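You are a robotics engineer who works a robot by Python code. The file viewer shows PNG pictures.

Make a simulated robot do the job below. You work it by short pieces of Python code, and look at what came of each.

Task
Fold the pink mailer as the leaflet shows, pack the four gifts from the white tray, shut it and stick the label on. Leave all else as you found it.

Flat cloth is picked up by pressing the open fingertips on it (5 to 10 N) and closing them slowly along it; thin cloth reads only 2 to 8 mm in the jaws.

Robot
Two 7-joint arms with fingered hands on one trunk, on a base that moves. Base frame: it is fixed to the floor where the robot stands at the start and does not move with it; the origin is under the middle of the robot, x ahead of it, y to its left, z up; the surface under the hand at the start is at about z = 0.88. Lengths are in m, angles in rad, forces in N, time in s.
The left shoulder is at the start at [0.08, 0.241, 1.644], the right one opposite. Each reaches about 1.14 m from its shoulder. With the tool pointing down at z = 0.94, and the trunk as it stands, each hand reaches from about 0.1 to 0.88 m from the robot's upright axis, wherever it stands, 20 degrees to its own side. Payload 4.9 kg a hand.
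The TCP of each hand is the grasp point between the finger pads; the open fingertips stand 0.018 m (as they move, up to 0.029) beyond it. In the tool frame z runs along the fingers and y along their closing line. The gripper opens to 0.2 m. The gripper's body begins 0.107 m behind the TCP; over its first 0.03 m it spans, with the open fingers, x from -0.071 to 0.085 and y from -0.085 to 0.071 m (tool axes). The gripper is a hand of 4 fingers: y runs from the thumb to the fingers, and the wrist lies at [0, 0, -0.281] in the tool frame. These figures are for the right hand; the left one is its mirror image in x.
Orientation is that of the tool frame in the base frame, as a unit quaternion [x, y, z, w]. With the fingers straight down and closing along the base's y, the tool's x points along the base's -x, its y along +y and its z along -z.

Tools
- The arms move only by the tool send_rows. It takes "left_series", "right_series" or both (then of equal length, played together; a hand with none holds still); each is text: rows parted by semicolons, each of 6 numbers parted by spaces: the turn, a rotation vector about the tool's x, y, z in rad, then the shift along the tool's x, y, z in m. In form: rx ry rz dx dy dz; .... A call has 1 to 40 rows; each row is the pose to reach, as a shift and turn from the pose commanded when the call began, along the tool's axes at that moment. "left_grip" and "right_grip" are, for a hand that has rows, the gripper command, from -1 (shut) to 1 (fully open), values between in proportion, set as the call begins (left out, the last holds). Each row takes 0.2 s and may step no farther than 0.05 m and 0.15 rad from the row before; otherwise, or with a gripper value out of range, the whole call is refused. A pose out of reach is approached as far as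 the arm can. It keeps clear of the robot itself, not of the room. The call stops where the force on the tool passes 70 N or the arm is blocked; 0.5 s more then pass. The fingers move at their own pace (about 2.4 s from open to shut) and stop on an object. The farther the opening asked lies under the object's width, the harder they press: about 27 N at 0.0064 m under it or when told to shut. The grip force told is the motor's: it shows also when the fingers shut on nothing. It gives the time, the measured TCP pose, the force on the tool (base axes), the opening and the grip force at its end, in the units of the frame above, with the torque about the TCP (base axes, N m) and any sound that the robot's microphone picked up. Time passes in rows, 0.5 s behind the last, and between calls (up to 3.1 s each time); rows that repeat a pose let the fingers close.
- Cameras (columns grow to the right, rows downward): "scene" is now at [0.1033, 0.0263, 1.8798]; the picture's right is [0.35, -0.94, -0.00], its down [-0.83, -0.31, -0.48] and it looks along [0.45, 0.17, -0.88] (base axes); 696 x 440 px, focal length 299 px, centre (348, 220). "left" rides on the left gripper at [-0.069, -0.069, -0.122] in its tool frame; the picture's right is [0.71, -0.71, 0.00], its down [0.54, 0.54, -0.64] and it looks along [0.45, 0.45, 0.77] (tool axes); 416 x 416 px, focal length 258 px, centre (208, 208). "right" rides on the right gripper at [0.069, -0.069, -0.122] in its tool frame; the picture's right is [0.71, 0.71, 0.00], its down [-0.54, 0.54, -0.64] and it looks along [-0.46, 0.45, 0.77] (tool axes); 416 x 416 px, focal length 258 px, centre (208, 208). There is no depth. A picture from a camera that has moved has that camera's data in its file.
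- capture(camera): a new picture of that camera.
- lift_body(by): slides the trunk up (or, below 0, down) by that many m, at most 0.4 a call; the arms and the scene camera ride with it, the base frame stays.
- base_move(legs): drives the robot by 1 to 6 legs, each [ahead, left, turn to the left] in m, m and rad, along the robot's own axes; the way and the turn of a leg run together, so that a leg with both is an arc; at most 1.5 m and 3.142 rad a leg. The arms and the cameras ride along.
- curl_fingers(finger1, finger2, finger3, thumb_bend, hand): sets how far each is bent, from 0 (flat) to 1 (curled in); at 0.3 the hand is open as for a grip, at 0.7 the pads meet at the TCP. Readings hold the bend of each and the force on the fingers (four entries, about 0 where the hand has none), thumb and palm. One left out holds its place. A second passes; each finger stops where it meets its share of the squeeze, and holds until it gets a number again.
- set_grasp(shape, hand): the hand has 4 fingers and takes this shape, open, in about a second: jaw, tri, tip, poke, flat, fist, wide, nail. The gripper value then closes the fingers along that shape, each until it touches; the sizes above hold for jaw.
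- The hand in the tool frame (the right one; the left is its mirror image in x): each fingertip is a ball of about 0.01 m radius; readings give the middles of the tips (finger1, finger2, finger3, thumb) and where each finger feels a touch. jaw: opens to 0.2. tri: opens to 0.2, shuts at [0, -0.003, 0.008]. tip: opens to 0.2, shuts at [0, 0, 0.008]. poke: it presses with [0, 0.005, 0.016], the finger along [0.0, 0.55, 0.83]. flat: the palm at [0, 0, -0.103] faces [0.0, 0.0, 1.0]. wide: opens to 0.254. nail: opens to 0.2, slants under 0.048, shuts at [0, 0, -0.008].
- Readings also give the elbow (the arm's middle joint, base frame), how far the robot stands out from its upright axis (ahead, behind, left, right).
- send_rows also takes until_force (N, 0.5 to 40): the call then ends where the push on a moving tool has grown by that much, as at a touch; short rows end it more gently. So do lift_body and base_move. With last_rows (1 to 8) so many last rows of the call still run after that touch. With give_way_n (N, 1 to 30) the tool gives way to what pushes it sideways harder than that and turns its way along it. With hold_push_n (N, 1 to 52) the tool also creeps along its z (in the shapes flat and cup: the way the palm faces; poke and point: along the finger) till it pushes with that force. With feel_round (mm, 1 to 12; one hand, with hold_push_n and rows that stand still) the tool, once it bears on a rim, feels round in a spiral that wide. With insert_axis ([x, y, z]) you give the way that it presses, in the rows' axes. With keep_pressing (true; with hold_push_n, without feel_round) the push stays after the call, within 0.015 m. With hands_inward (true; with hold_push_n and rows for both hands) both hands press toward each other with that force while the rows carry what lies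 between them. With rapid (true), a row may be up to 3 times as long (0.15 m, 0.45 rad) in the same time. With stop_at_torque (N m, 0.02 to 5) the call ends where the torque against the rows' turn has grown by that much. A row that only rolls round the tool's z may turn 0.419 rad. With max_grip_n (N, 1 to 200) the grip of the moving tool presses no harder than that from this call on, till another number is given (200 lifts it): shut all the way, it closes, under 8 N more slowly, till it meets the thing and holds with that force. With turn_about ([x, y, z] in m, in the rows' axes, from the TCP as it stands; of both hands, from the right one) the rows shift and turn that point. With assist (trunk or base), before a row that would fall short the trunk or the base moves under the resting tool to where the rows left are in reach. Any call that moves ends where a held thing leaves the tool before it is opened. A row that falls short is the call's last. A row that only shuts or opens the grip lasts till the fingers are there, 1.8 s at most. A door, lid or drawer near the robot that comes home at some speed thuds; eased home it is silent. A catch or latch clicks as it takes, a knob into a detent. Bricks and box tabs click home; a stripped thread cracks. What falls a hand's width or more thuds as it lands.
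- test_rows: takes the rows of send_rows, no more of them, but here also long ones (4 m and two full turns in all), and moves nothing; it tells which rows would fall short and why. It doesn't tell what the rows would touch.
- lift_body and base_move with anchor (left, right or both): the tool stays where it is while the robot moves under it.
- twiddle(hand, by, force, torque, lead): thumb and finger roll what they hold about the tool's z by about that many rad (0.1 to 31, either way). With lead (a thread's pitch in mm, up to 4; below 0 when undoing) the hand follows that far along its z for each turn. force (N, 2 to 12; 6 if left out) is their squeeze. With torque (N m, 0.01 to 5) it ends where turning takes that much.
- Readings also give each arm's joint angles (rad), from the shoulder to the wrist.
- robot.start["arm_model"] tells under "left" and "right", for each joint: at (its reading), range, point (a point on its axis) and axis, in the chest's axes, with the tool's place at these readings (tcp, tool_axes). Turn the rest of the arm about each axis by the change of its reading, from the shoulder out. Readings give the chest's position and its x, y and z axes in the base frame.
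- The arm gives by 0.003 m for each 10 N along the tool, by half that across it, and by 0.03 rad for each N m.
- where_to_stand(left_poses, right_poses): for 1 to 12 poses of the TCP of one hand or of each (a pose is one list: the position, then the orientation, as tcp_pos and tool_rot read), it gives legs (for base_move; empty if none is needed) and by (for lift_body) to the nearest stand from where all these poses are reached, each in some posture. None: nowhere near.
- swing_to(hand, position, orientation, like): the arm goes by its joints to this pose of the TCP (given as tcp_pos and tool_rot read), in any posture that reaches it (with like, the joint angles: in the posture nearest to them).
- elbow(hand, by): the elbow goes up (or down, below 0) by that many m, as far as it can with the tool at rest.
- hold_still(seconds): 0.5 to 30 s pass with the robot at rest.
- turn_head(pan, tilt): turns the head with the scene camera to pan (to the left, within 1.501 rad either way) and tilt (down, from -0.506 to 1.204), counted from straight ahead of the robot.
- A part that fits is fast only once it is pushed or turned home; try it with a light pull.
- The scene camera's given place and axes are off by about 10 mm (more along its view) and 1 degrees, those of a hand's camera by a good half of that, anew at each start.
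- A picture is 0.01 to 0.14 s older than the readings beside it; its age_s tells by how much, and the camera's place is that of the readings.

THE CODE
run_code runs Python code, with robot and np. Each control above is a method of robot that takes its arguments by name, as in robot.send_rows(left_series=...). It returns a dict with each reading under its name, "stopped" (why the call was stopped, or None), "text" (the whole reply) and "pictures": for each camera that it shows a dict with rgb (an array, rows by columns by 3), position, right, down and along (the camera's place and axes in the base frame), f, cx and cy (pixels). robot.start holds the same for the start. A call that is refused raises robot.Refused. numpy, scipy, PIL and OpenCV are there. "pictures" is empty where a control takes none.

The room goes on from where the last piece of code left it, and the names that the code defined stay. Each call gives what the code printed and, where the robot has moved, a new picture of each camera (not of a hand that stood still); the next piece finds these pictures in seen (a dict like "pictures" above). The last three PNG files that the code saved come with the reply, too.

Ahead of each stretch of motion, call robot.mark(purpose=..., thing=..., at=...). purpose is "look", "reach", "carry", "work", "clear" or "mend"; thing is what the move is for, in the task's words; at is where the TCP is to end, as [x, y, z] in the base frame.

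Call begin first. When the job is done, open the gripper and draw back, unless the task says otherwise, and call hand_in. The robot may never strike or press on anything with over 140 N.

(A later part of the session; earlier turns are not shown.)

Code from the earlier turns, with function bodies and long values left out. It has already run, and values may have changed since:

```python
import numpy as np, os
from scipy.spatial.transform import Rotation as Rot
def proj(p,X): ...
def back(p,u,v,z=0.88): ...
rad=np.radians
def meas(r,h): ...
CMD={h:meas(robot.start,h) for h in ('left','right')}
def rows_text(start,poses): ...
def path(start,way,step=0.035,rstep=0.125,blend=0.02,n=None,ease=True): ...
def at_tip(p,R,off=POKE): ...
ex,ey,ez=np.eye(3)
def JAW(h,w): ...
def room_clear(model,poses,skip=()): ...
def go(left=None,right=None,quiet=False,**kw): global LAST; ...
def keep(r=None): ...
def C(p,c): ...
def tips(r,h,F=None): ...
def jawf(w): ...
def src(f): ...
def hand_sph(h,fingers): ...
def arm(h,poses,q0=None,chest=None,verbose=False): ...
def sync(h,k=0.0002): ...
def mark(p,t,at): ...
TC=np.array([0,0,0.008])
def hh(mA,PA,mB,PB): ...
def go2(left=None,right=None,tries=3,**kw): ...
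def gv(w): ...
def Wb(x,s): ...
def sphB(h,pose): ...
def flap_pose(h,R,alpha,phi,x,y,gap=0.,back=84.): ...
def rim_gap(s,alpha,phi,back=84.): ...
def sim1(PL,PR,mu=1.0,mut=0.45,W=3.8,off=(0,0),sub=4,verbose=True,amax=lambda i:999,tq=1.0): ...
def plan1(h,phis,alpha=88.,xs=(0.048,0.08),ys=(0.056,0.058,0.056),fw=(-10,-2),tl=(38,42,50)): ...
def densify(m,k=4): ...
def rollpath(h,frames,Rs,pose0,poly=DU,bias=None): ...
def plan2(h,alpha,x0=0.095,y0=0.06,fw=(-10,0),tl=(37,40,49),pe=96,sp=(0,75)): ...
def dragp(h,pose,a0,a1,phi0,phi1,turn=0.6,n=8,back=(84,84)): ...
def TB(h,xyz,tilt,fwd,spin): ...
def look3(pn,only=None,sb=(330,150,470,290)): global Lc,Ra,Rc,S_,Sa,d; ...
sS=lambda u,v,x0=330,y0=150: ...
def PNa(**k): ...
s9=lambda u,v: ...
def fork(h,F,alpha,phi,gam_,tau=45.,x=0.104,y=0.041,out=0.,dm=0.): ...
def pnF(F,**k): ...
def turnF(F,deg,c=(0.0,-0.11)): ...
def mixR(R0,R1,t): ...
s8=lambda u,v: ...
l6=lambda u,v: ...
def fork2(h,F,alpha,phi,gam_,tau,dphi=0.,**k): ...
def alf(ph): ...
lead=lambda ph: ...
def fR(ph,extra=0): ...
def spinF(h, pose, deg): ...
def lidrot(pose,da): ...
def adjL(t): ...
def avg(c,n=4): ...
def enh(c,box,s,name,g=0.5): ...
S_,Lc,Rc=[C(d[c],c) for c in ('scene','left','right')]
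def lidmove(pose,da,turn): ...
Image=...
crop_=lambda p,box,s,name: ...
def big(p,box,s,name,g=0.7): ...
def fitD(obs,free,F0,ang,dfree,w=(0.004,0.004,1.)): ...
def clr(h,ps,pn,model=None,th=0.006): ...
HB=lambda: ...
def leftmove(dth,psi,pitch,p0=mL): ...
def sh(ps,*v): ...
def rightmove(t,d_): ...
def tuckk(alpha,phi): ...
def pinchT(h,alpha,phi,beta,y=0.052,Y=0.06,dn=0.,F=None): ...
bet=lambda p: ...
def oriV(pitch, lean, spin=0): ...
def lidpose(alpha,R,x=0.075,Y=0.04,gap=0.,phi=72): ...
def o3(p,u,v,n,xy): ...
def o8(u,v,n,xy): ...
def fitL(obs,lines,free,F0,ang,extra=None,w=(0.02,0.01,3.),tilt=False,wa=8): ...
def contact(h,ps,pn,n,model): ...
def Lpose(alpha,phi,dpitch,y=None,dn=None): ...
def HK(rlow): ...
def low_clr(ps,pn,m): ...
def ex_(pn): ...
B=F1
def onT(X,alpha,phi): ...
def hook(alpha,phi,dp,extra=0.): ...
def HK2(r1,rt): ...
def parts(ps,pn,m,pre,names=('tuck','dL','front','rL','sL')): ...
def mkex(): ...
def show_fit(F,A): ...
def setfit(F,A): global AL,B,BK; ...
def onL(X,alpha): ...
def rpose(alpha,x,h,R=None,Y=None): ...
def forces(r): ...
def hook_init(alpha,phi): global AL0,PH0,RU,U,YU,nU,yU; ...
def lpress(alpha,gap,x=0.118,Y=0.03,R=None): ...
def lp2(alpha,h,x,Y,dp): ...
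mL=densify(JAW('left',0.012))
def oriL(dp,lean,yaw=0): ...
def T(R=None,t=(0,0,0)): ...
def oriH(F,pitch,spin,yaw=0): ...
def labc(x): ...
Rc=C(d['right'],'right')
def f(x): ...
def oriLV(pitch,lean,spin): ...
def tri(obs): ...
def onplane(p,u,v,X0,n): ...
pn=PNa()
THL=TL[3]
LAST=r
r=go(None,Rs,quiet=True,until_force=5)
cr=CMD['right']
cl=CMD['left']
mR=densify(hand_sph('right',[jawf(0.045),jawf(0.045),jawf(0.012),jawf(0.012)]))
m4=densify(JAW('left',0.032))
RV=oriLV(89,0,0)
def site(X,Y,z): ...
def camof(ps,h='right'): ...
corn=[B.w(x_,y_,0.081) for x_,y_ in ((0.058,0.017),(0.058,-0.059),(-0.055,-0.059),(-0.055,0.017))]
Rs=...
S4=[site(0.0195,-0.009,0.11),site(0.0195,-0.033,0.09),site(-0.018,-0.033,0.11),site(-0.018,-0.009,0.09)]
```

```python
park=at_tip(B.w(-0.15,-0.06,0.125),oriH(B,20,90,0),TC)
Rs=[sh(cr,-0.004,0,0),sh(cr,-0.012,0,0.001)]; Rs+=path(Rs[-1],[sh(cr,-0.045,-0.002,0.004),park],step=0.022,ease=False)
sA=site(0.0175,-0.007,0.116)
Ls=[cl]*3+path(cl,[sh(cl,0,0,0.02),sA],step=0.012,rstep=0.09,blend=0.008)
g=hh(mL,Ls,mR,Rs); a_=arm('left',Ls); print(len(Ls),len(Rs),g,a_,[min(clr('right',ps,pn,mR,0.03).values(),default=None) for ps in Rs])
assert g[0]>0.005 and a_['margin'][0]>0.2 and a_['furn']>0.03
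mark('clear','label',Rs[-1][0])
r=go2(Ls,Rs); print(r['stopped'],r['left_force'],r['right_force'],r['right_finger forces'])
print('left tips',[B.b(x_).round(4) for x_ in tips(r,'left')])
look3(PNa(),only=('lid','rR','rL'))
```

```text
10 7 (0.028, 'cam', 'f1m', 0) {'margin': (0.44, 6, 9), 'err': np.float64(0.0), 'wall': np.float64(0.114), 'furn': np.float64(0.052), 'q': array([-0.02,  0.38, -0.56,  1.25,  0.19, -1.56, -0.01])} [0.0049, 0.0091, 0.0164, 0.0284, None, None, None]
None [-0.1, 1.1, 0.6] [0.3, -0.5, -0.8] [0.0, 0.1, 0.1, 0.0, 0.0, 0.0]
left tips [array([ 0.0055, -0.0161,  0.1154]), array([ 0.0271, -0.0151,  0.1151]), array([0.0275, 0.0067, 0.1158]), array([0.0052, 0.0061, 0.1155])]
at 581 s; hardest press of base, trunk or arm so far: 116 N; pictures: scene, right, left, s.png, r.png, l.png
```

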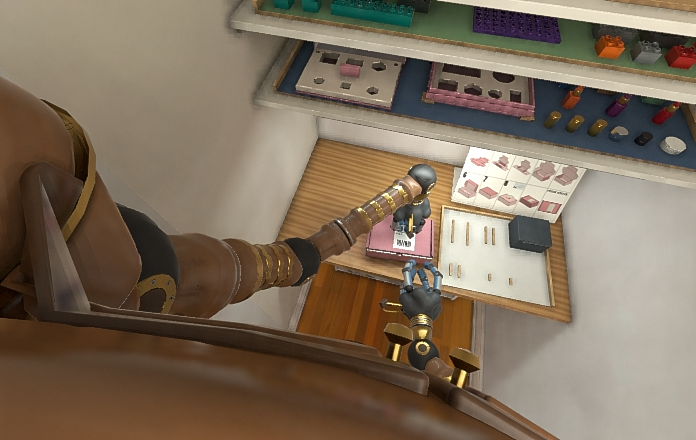

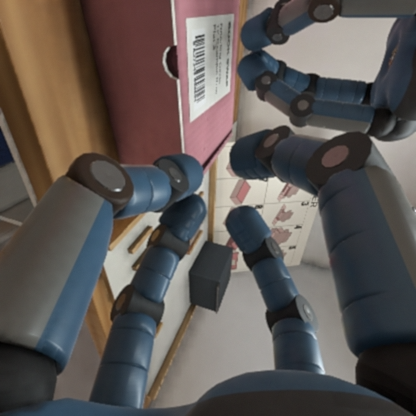

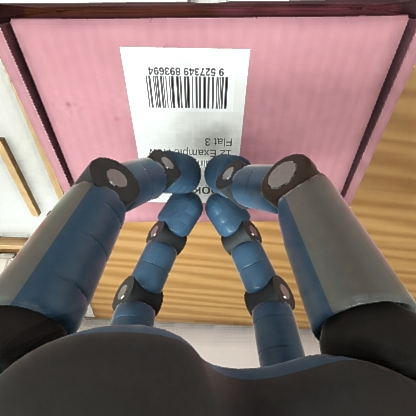

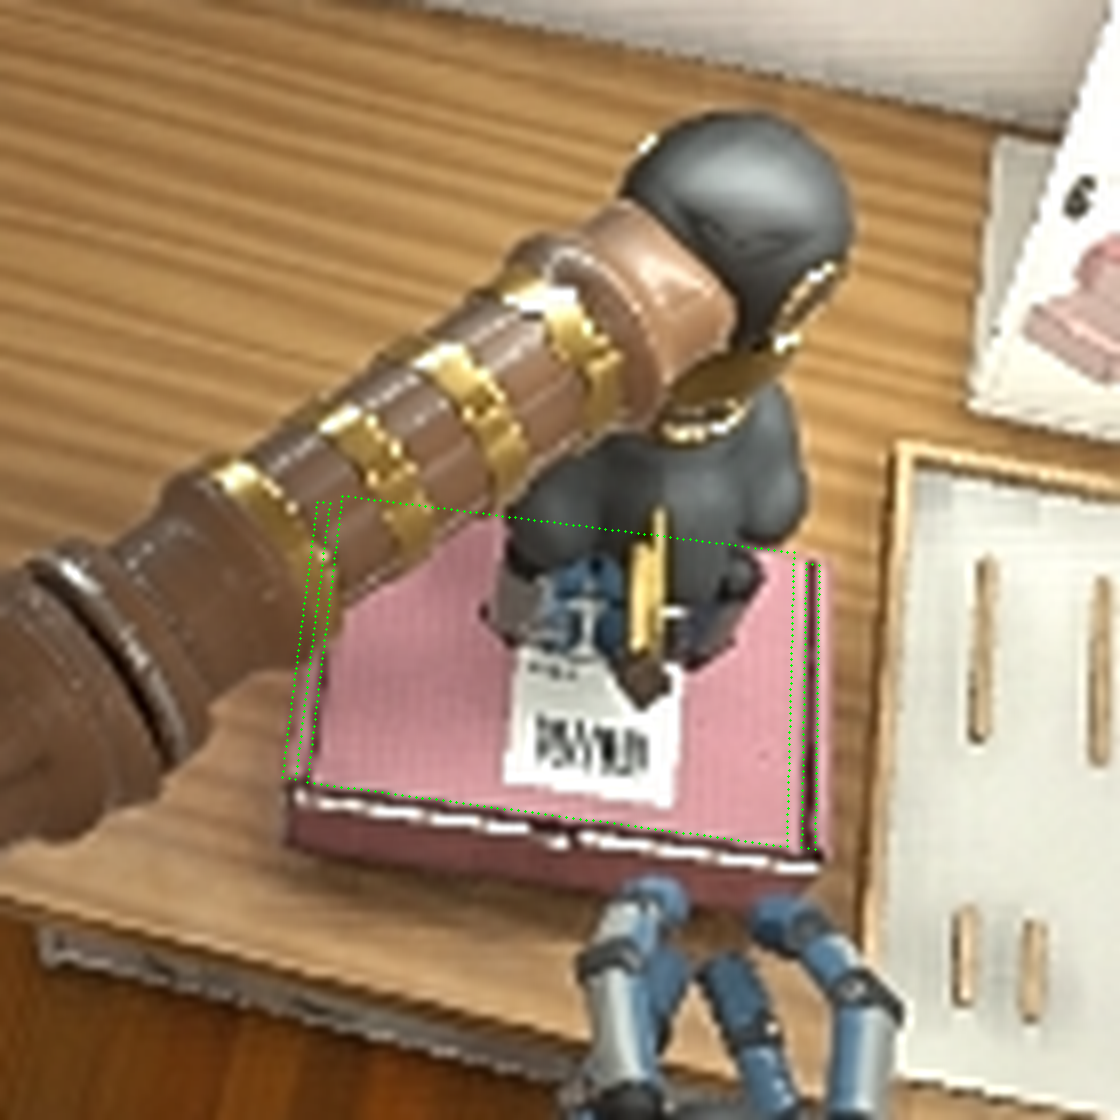

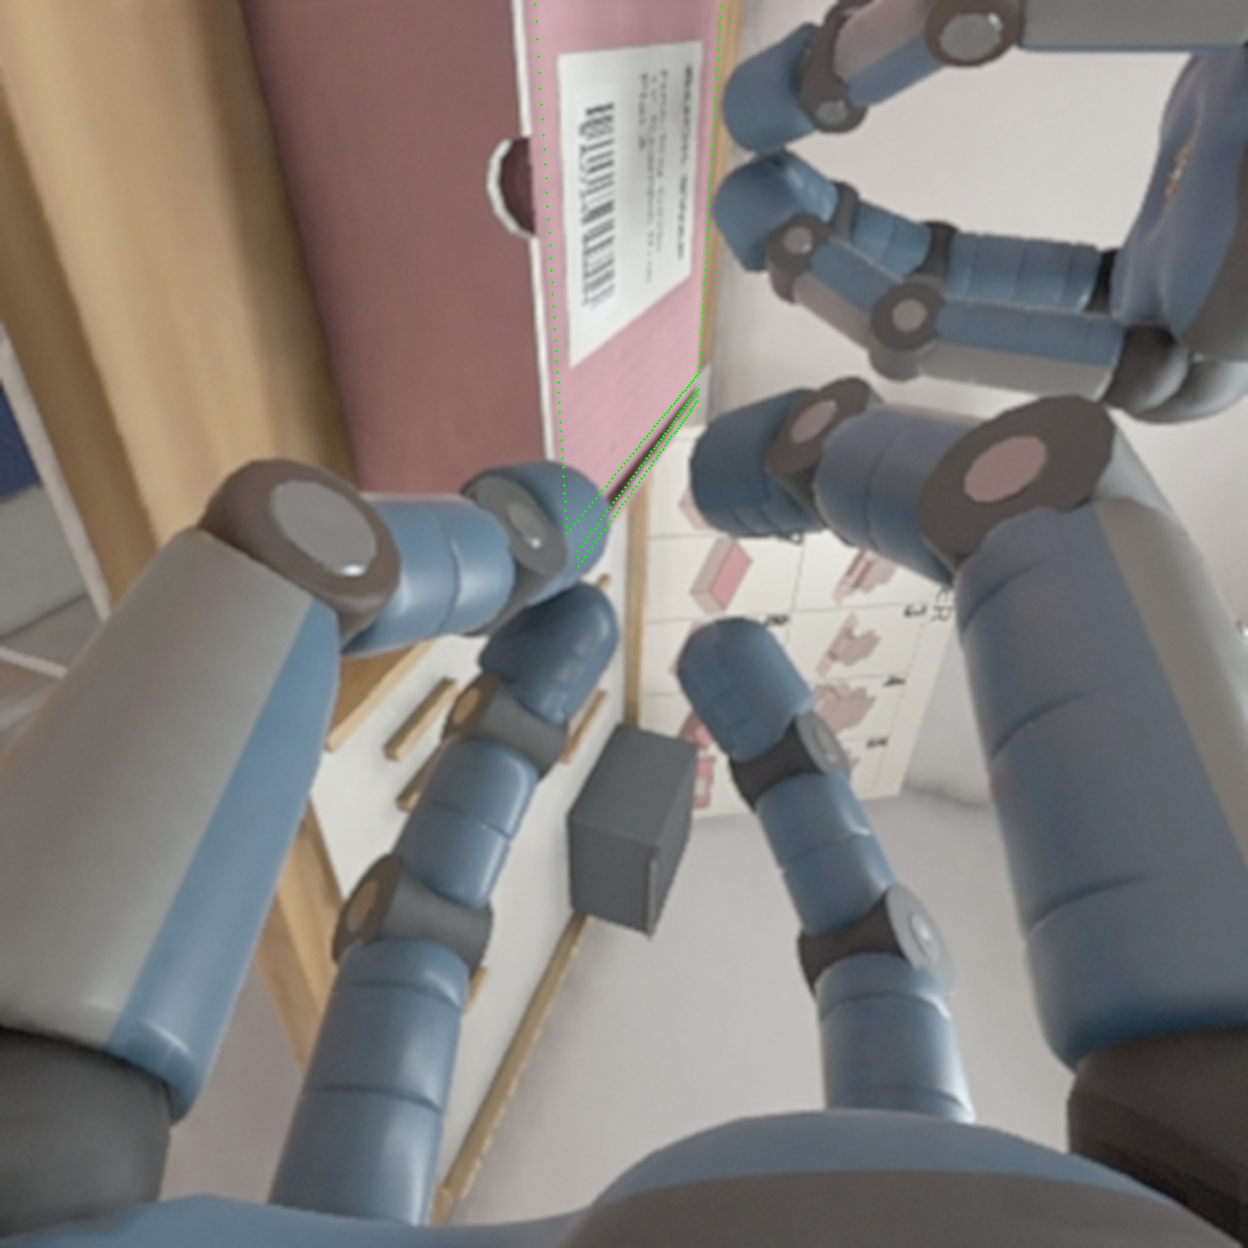

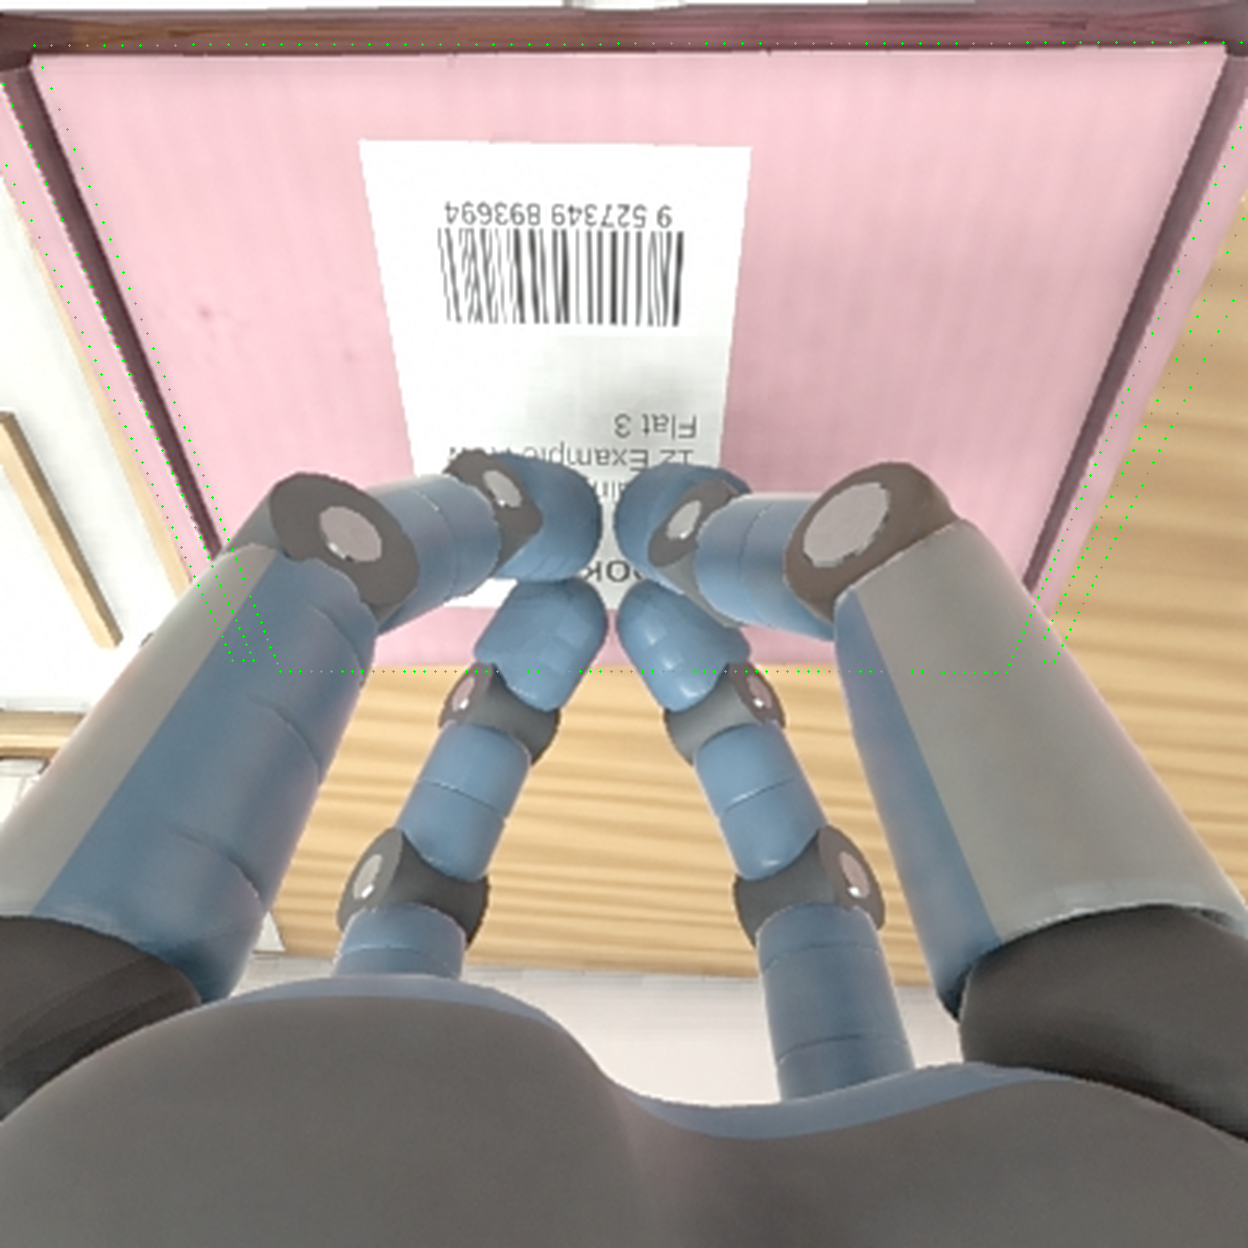

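```python
def bl(u,v,z): return B.b(back(Lc,u/3,v/3,B.c[2]+z))
lf=[bl(1226,45,0.0782),bl(32,57,0.0782)]; ln_=[bl(751,148,0.079),bl(360,141,0.079)]
print('lid front',np.round(lf,4),'label near',np.round(ln_,4),'far',bl(470,607,0.0805).round(4),'back',bl(470,664,0.081).round(4),'sides',bl(722,460,0.08).round(4),bl(414,474,0.08).round(4))
print('offset right',((lf[0][1]+lf[1][1])-(ln_[0][1]+ln_[1][1]))/2,'yaw',np.degrees(np.arctan2(ln_[1][0]-ln_[0][0],ln_[0][1]-ln_[1][1])-np.arctan2(lf[1][0]-lf[0][0],lf[0][1]-lf[1][1])))
print(B.b(meas(r,'left')[0]+meas(r,'left')[1]@TC).round(4),B.b(CMD['left'][0]+CMD['left'][1]@TC).round(4))
```

```text
lid front [[-0.0708  0.098   0.0782]
 [-0.0695 -0.1078  0.0782]] label near [[-0.0558  0.0182  0.079 ]
 [-0.057  -0.0534  0.079 ]] far [ 0.0523 -0.0475  0.0805] back [ 0.0735 -0.0503  0.081 ] sides [0.0076 0.0179 0.08  ] [ 0.0114 -0.0556  0.08  ]
offset right 0.012703771558834748 yaw -1.328346142805028
[ 0.0164 -0.0048  0.1156] [ 0.0175 -0.007   0.116 ]
at 581 s; hardest press of base, trunk or arm so far: 116 N; pictures: none, as the robot has not moved
```

```python
cl=CMD['left']
Ls=[site(0.019,-0.0095,z) for z in (0.112,0.105,0.098,0.092,0.087,0.083,0.083,0.083)]
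mark('work','label',Ls[-1][0])
r=go2(Ls,left_grip=gv(0.032)); print(r['stopped'],r['left_force'],r['left_moment'],r['left_finger forces'],[l for l in r['text'].split('\n') if 'heard' in l])
print('left tips',[B.b(x_).round(4) for x_ in tips(r,'left')])
look3(PNa(),only=('lid','rR','rL'))
```

```text
None [-3.5, 2.4, 19.9] [0.21, 0.17, -0.01] [1.2, 4.8, 1.9, 0.0, 11.4, 0.1] []
left tips [array([ 0.0001, -0.0281,  0.089 ]), array([ 0.037 , -0.0274,  0.0896]), array([0.0359, 0.0081, 0.0896]), array([0.0002, 0.0093, 0.0888])]
at 583 s; hardest press of base, trunk or arm so far: 116 N; pictures: scene, left, s.png, r.png, l.png
```

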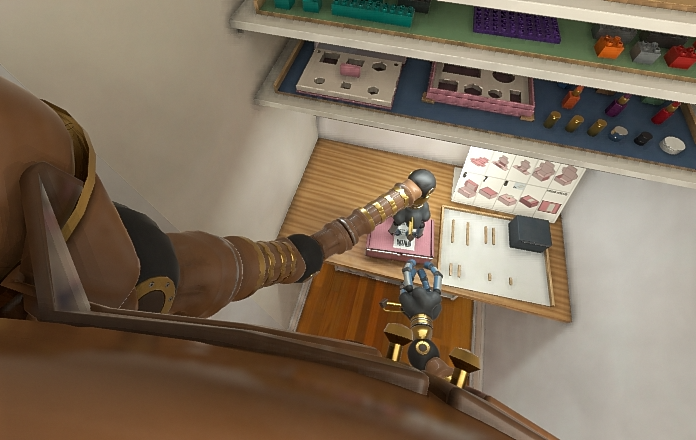

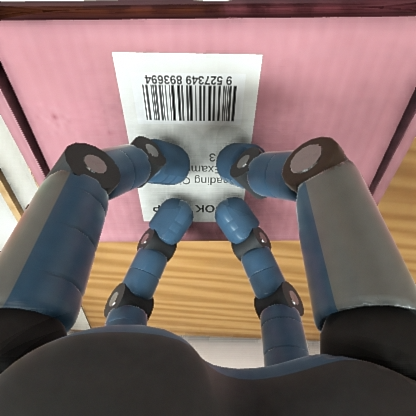

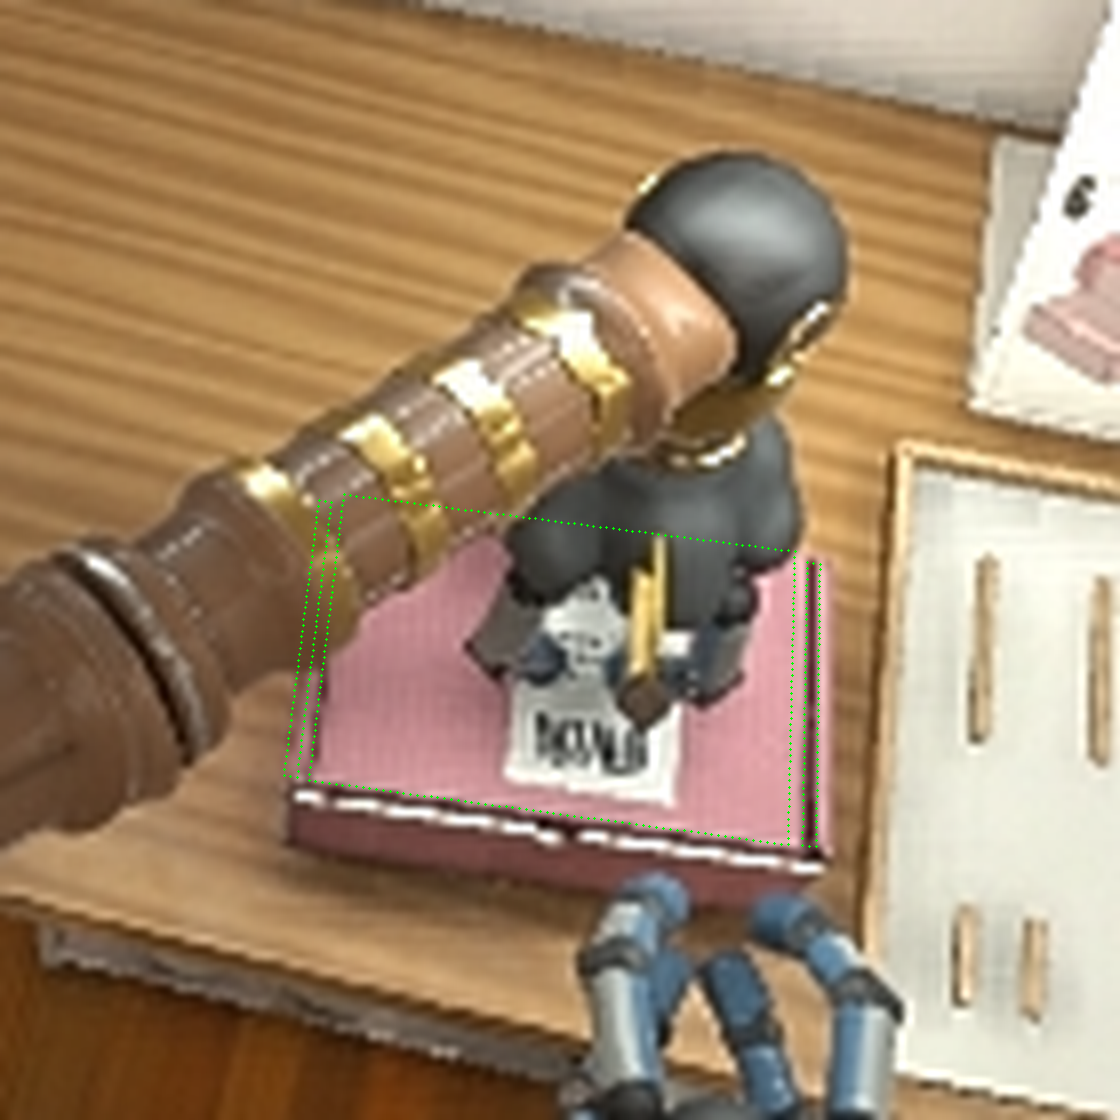

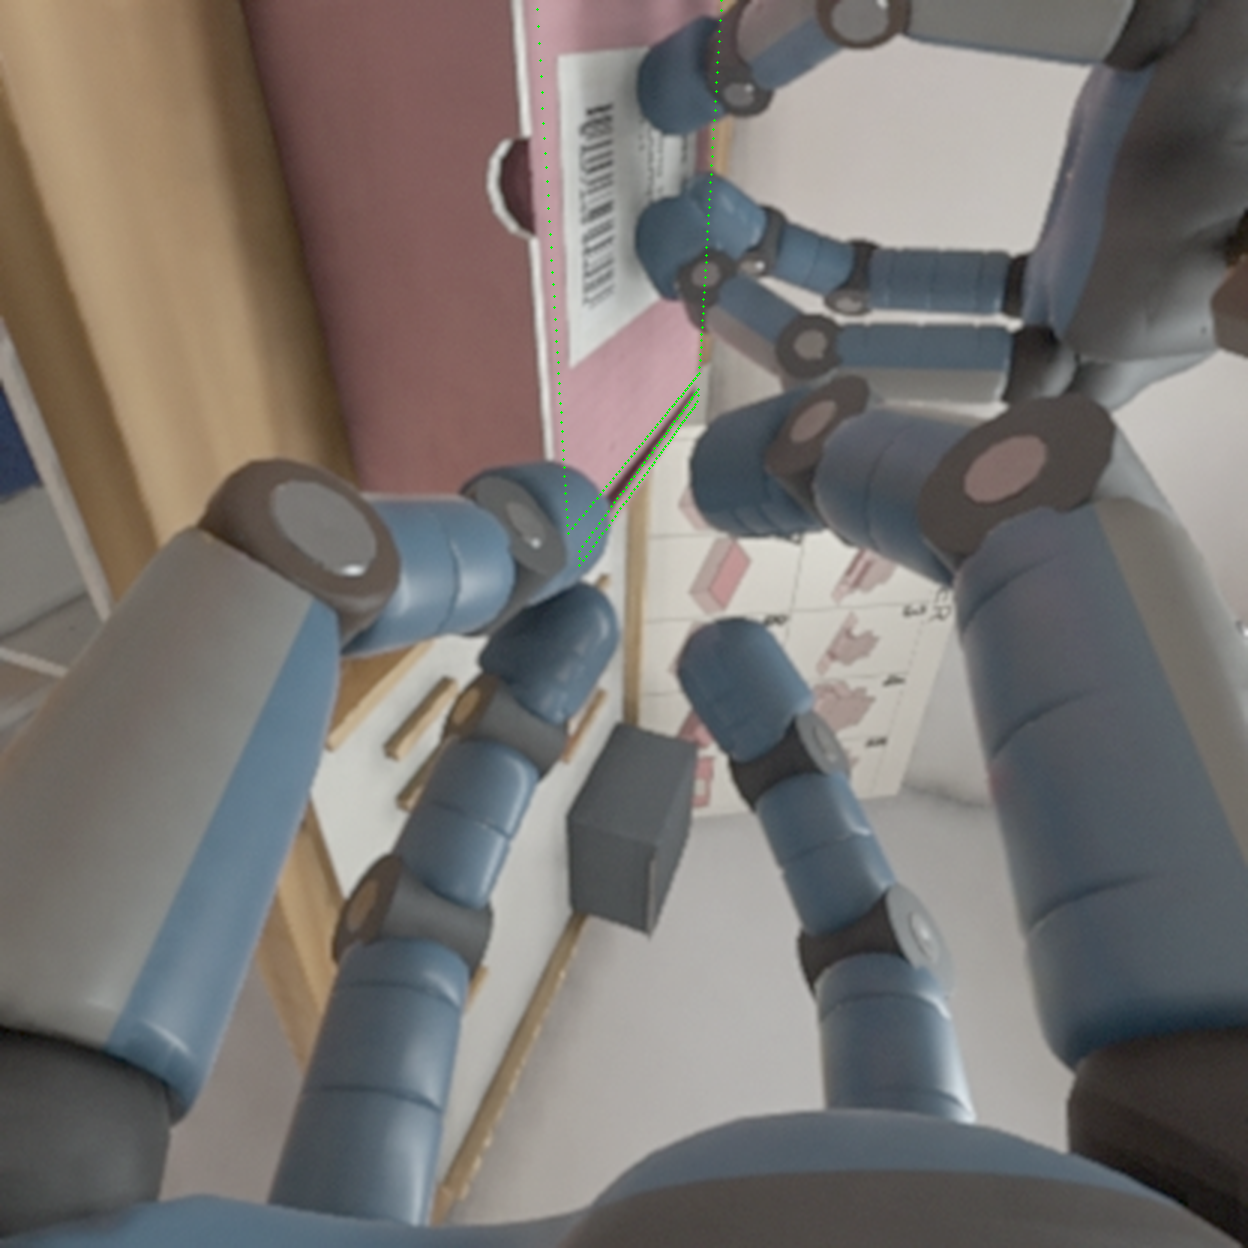

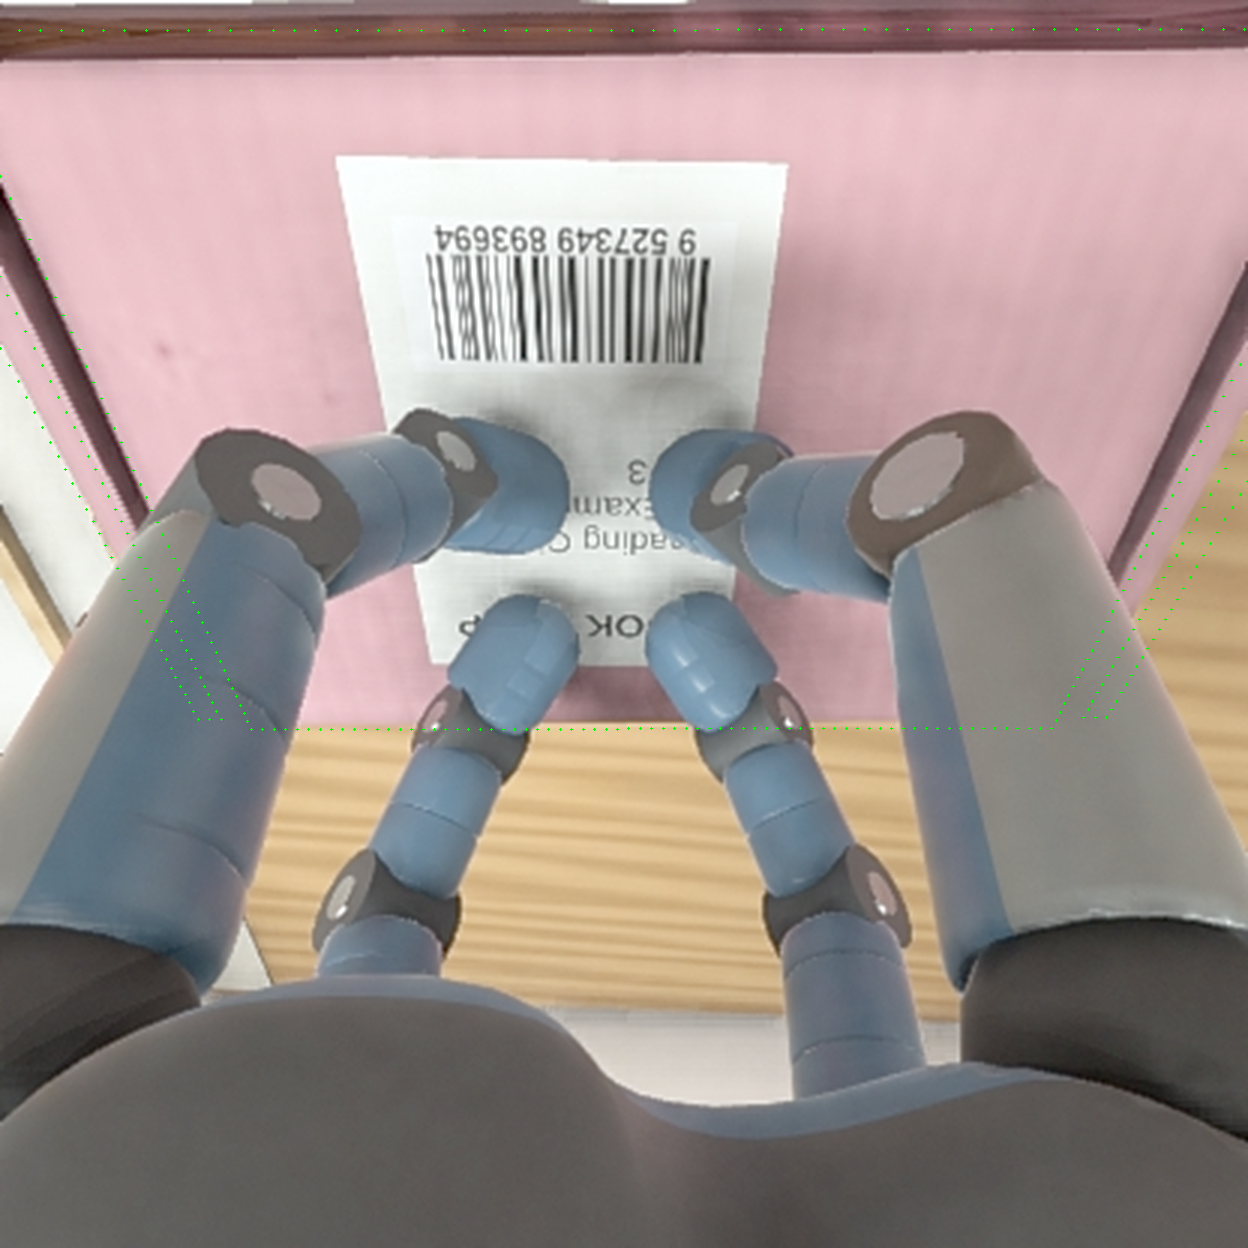

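```python
def tilt(*dd):
    v=sum(np.cross(ez,B.R@np.array([a,b,0])/np.hypot(a,b))*rad(t_) for a,b,t_ in dd); return Rot.from_rotvec(v).as_matrix()@RV
F2=(1,-1,1.2); Rb=tilt(F2); Rf3=tilt(F2,(1,1,3.0)); Rf1=tilt(F2,(-1,-1,3.0))
def P(X,Y,z,R): return at_tip(B.w(X,Y,z),R,TC)
xa,xc,yl,yr=0.018,-0.019,-0.0088,-0.0285
Ls=[P(xa,-0.009,0.082,mixR(RV,Rf3,0.6)),P(xa,yl,0.0815,Rf3),P(xa,yl,0.0815,Rf3),P(xa,yl,0.0815,Rf3)]
def hop(X0,Y0,X,Y,R0,R,z):
    return [P(X0,Y0,0.092,R0),P(X0+(X-X0)*0.25,Y0+(Y-Y0)*0.25,0.1,mixR(R0,R,0.3)),P(X0+(X-X0)*0.85,Y0+(Y-Y0)*0.85,0.1,R),P(X,Y,0.094,R),P(X,Y,0.087,R)]+[P(X,Y,z,R)]*3
Ls+=hop(xa,yl,xa,yr,Rf3,Rb,0.081)
mark('work','label',Ls[-1][0])
r=go2(Ls); print(r['stopped'],r['left_force'],r['left_finger forces'])
assert not r['stopped']
Ls=hop(xa,yr,xc,yr,Rb,Rf1,0.0805)
mark('work','label',Ls[-1][0])
r=go2(Ls); print(r['stopped'],r['left_force'],r['left_finger forces'])
assert not r['stopped']
Ls=hop(xc,yr,xc,yl,Rf1,Rb,0.0805)
mark('work','label',Ls[-1][0])
r=go2(Ls); print(r['stopped'],r['left_force'],r['left_finger forces'])
print('left tips',[B.b(x_).round(4) for x_ in tips(r,'left')])
look3(PNa(),only=('lid','rR','rL'))
```

```text
None [-1.8, 0.2, 23.0] [6.2, 5.7, 11.1, 0.0, 0.0, 0.1]
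None [-2.3, -0.2, 20.6] [8.6, 8.8, 0.6, 0.1, 2.5, 0.0]
None [-2.2, 0.2, 22.8] [5.8, 9.3, 7.2, 0.1, 0.1, 0.1]
left tips [array([-0.0367, -0.0257,  0.0894]), array([-0.0022, -0.0267,  0.0905]), array([-0.0009,  0.0095,  0.0902]), array([-0.0368,  0.0099,  0.0898])]
at 590 s; hardest press of base, trunk or arm so far: 116 N; pictures: scene, left, s.png, r.png, l.png
```

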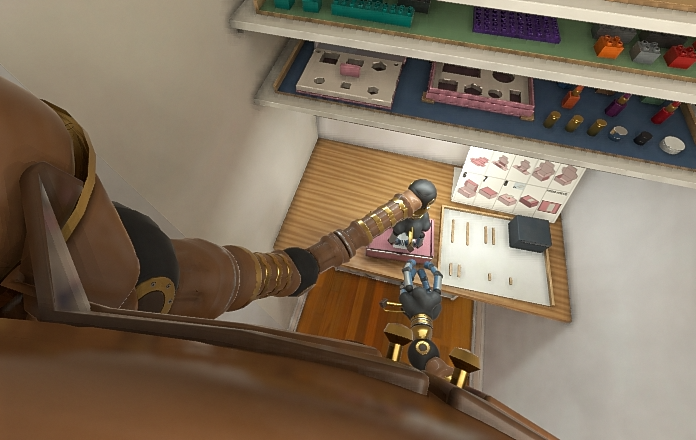

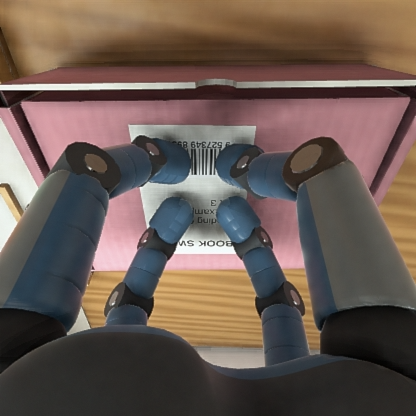

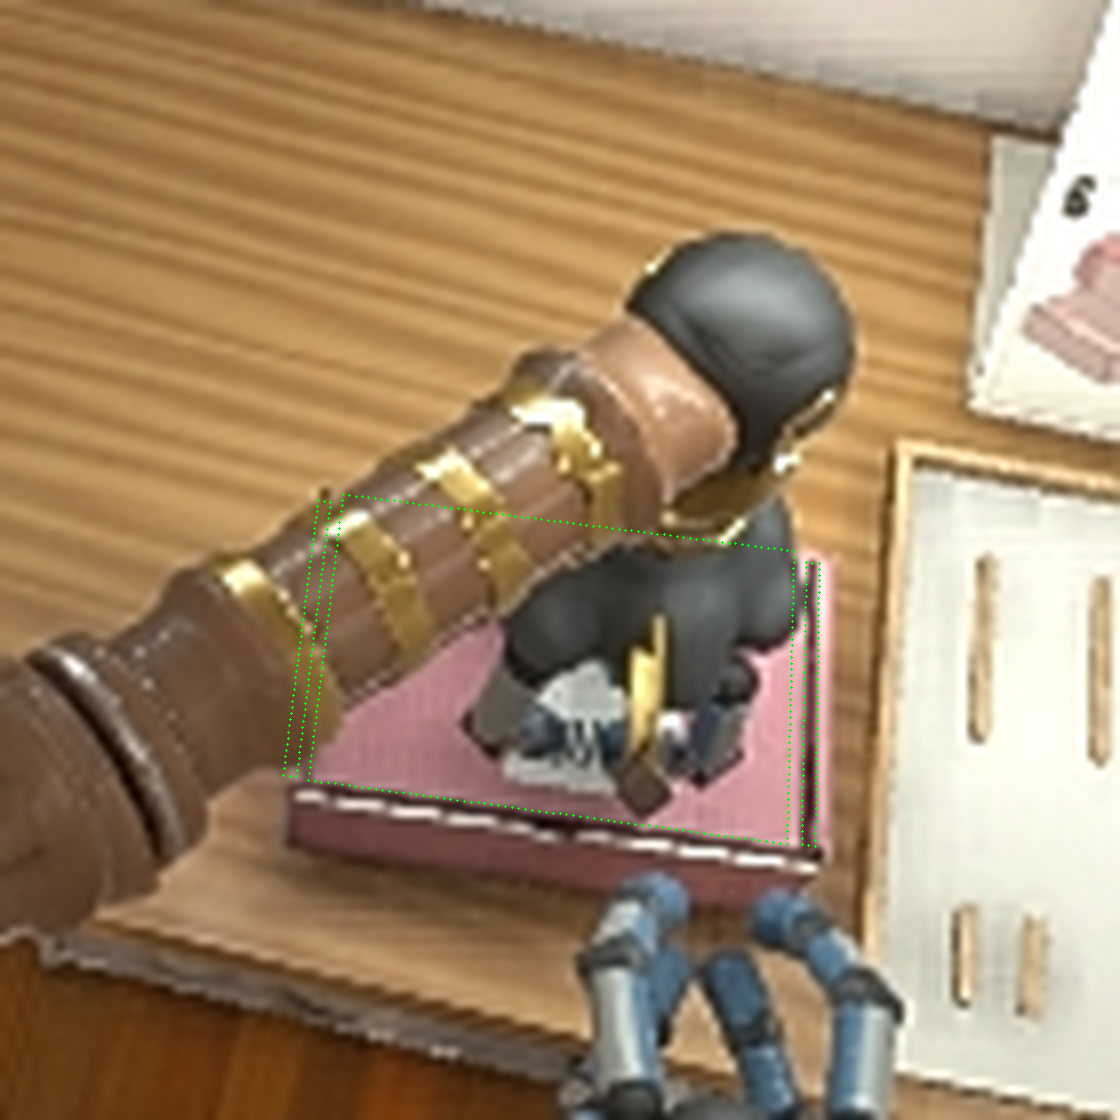

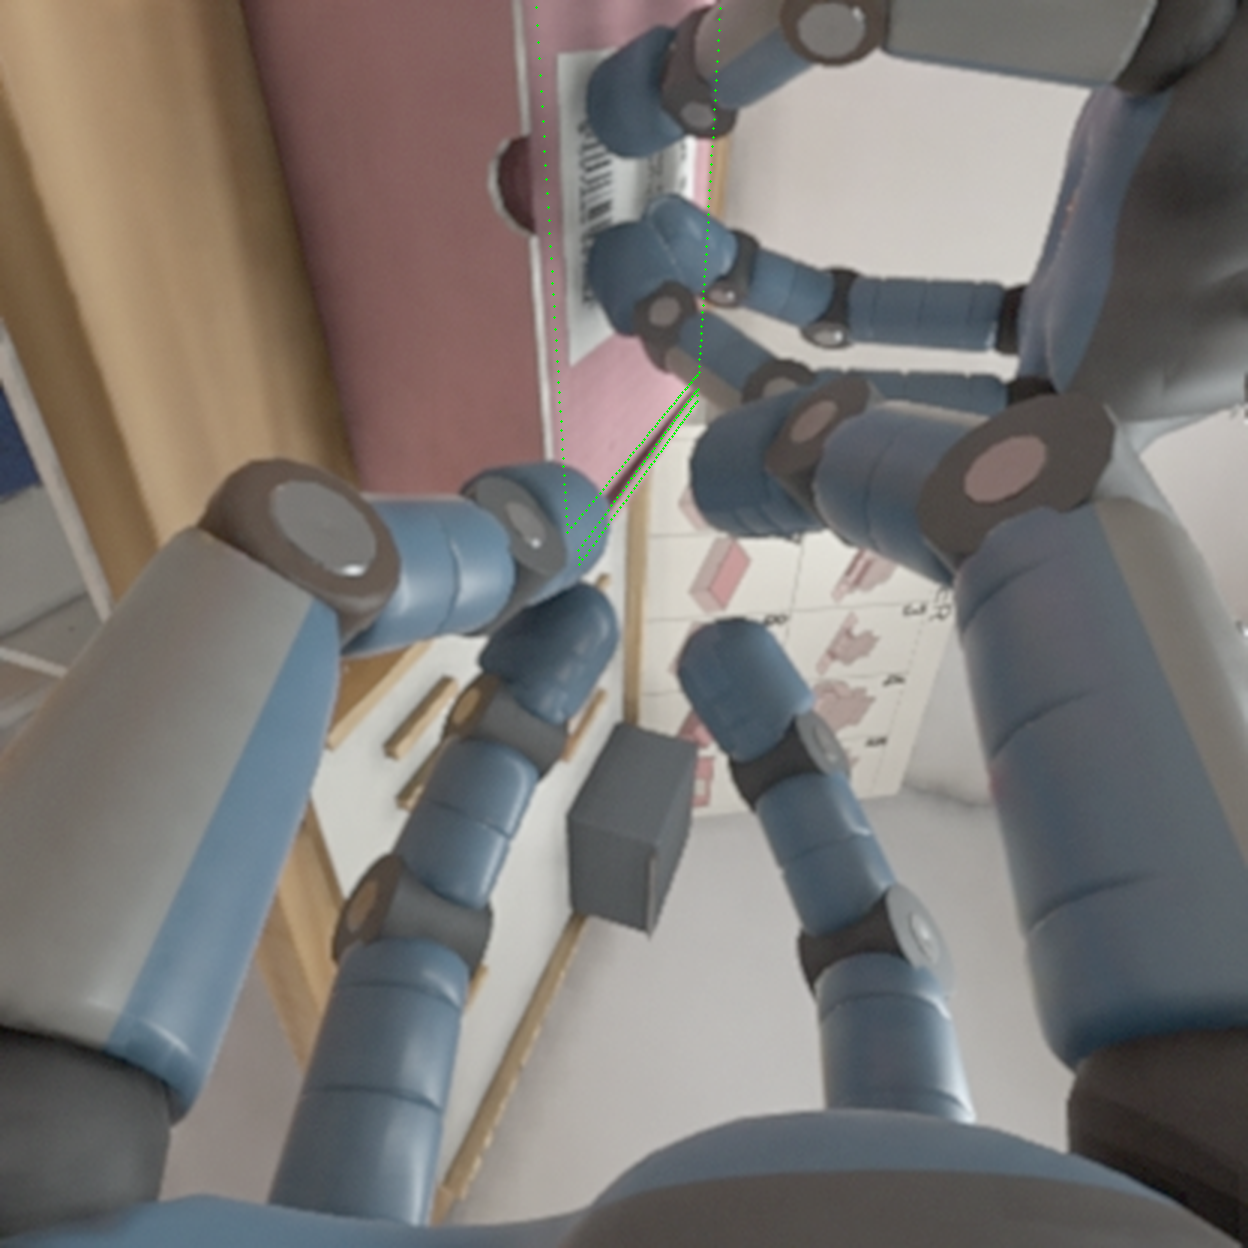

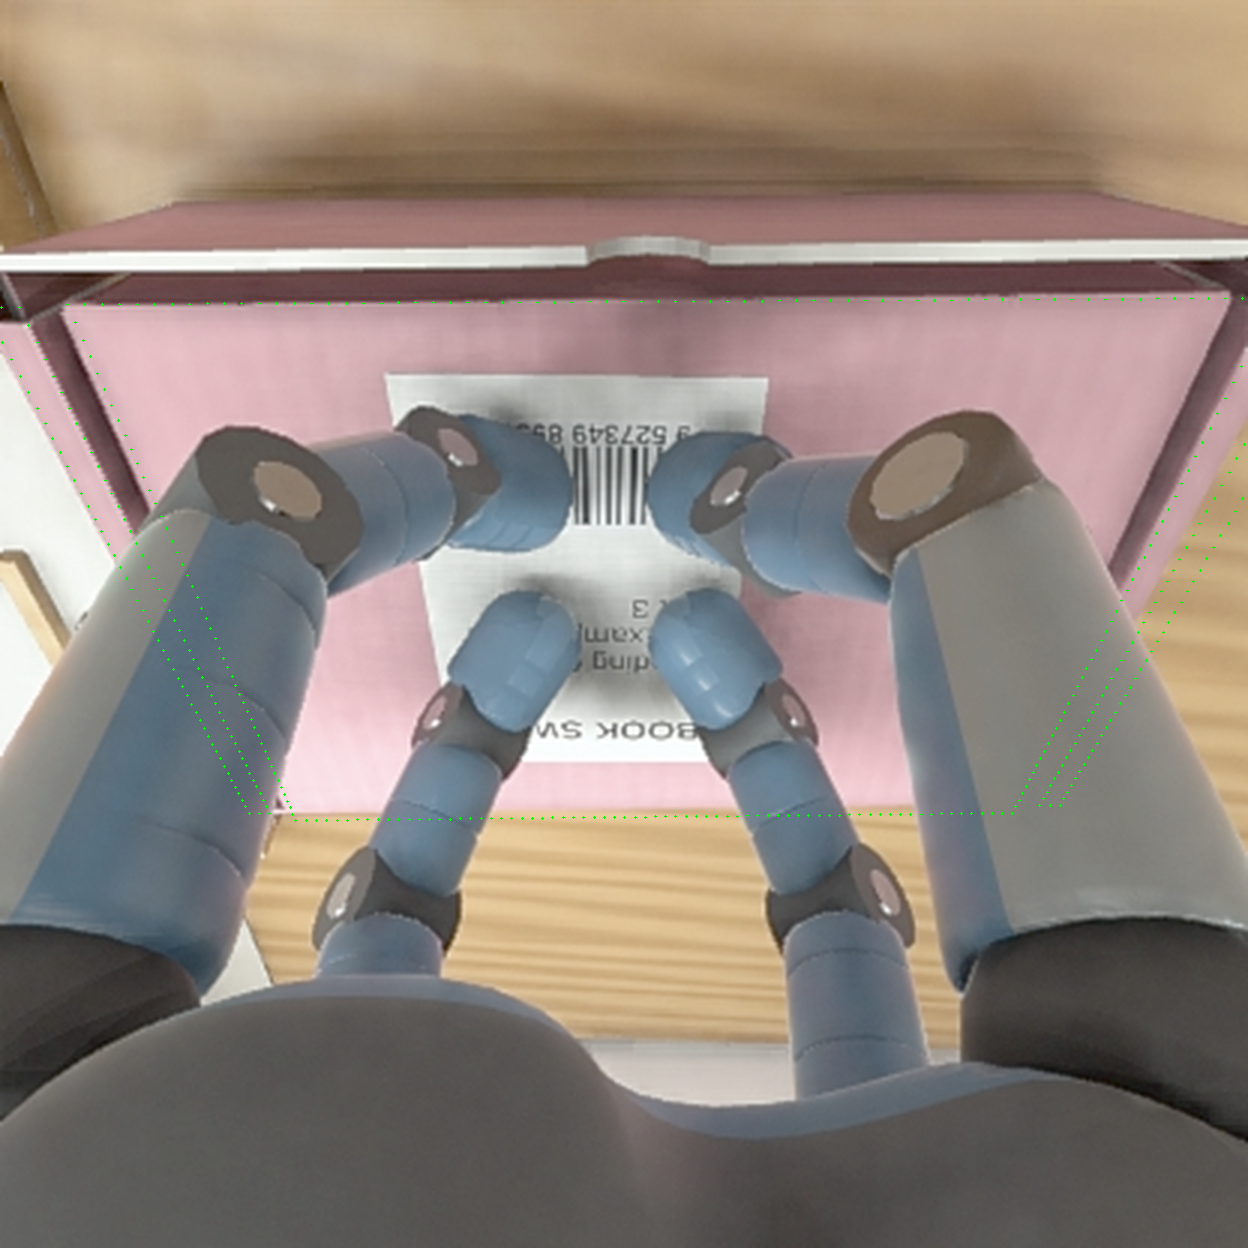

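```python
Rth=tilt((-1,1,2.5))
Ls=[P(xc,yl,0.0805,mixR(Rb,Rth,0.6))]+[P(xc,yl,0.0805,Rth)]*3
mark('work','label',Ls[-1][0])
r=go2(Ls); print(r['stopped'],r['left_force'],r['left_finger forces'])
print('left tips',[B.b(x_).round(4) for x_ in tips(r,'left')])
d=keep(); Lc0=C(d['left'],'left'); Rc0=C(d['right'],'right'); big(Lc0,(0,40,416,290),3,'l.png',1.2)
```

```text
None [-4.4, 0.9, 22.1] [1.5, 1.0, 4.1, 0.0, 15.5, 0.0]
left tips [array([-0.0382, -0.0266,  0.0881]), array([ 0.001 , -0.0261,  0.0888]), array([-0.0014,  0.0092,  0.0888]), array([-0.0366,  0.0091,  0.0882])]
at 591 s; hardest press of base, trunk or arm so far: 116 N; pictures: scene, l.png
```

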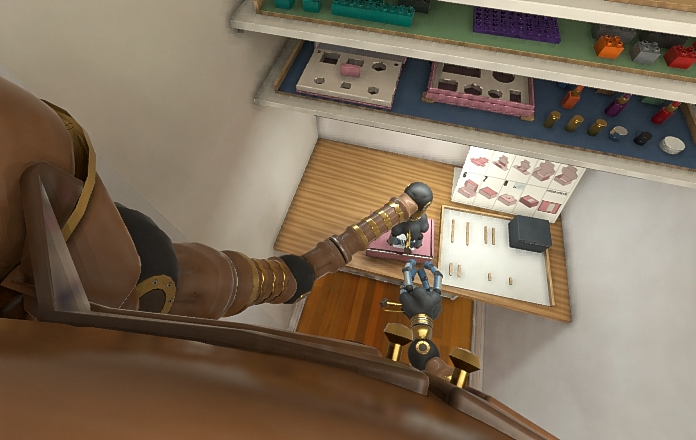

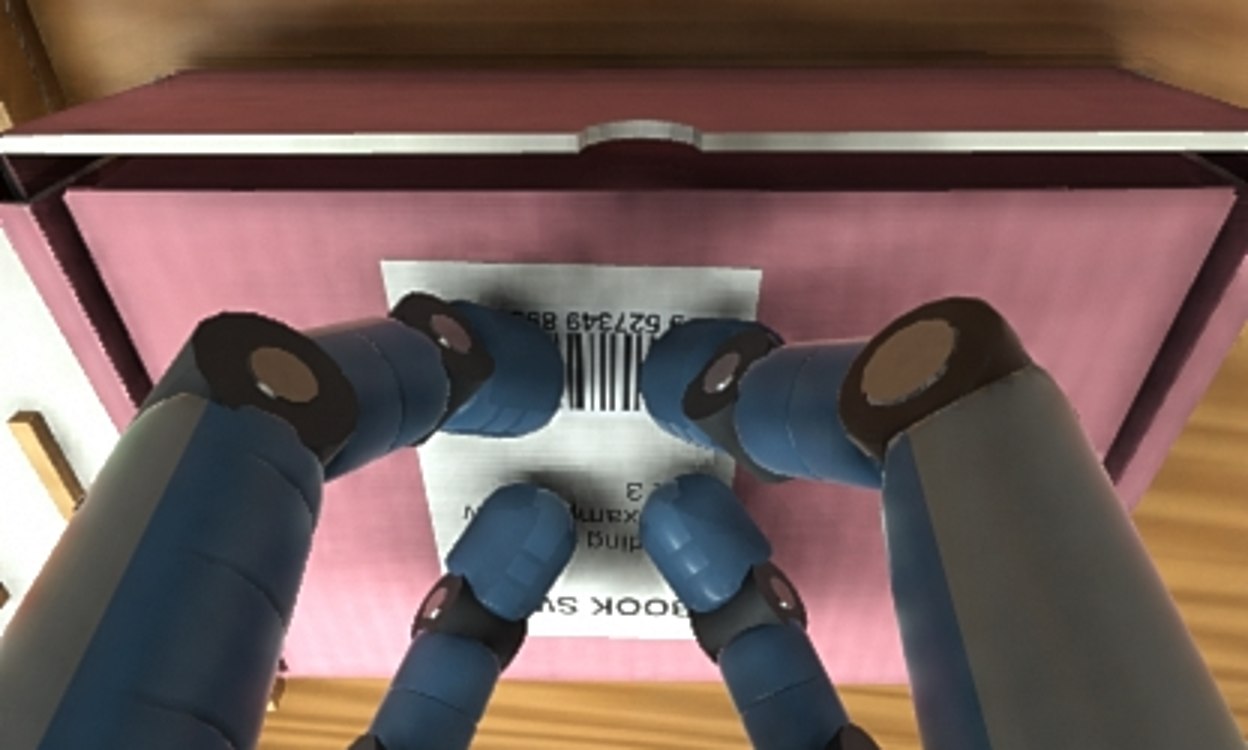

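```python
Ls=[P(xc,yl,0.0845,Rth),P(xc,yl-0.001,0.0868,Rth),P(xc,yl-0.0035,0.0868,Rth),P(xc,yl-0.006,0.0868,Rth),P(xc,yl-0.006,0.0868,Rth)]
mark('work','label',Ls[-1][0])
r=go2(Ls); print(r['stopped'],(B.R.T@np.array(r.get('left_mean force',r['left_force']))).round(1),r['left_finger forces'],[l for l in r['text'].split('\n') if 'heard' in l])
print('left tips',[B.b(x_).round(4) for x_ in tips(r,'left')])
d=keep(); Lc=C(d['left'],'left'); Rc=C(d['right'],'right'); big(Lc,(0,40,416,290),3,'l.png',1.2)
Image.fromarray(np.hstack([np.array(Image.fromarray(p['rgb']).crop((150,0,250,140)).resize((600,840),Image.BICUBIC)) for p in (Rc0,Rc)])).save('r.png')
```

```text
None [ 1.1  3.4 10.3] [0.0, 0.0, 2.5, 0.0, 8.1, 0.0] []
left tips [array([-0.037 , -0.0308,  0.0896]), array([-0.0008, -0.031 ,  0.0916]), array([0.0016, 0.0089, 0.0896]), array([-0.0392,  0.0077,  0.0874])]
at 593 s; hardest press of base, trunk or arm so far: 116 N; pictures: scene, left, l.png, r.png
```

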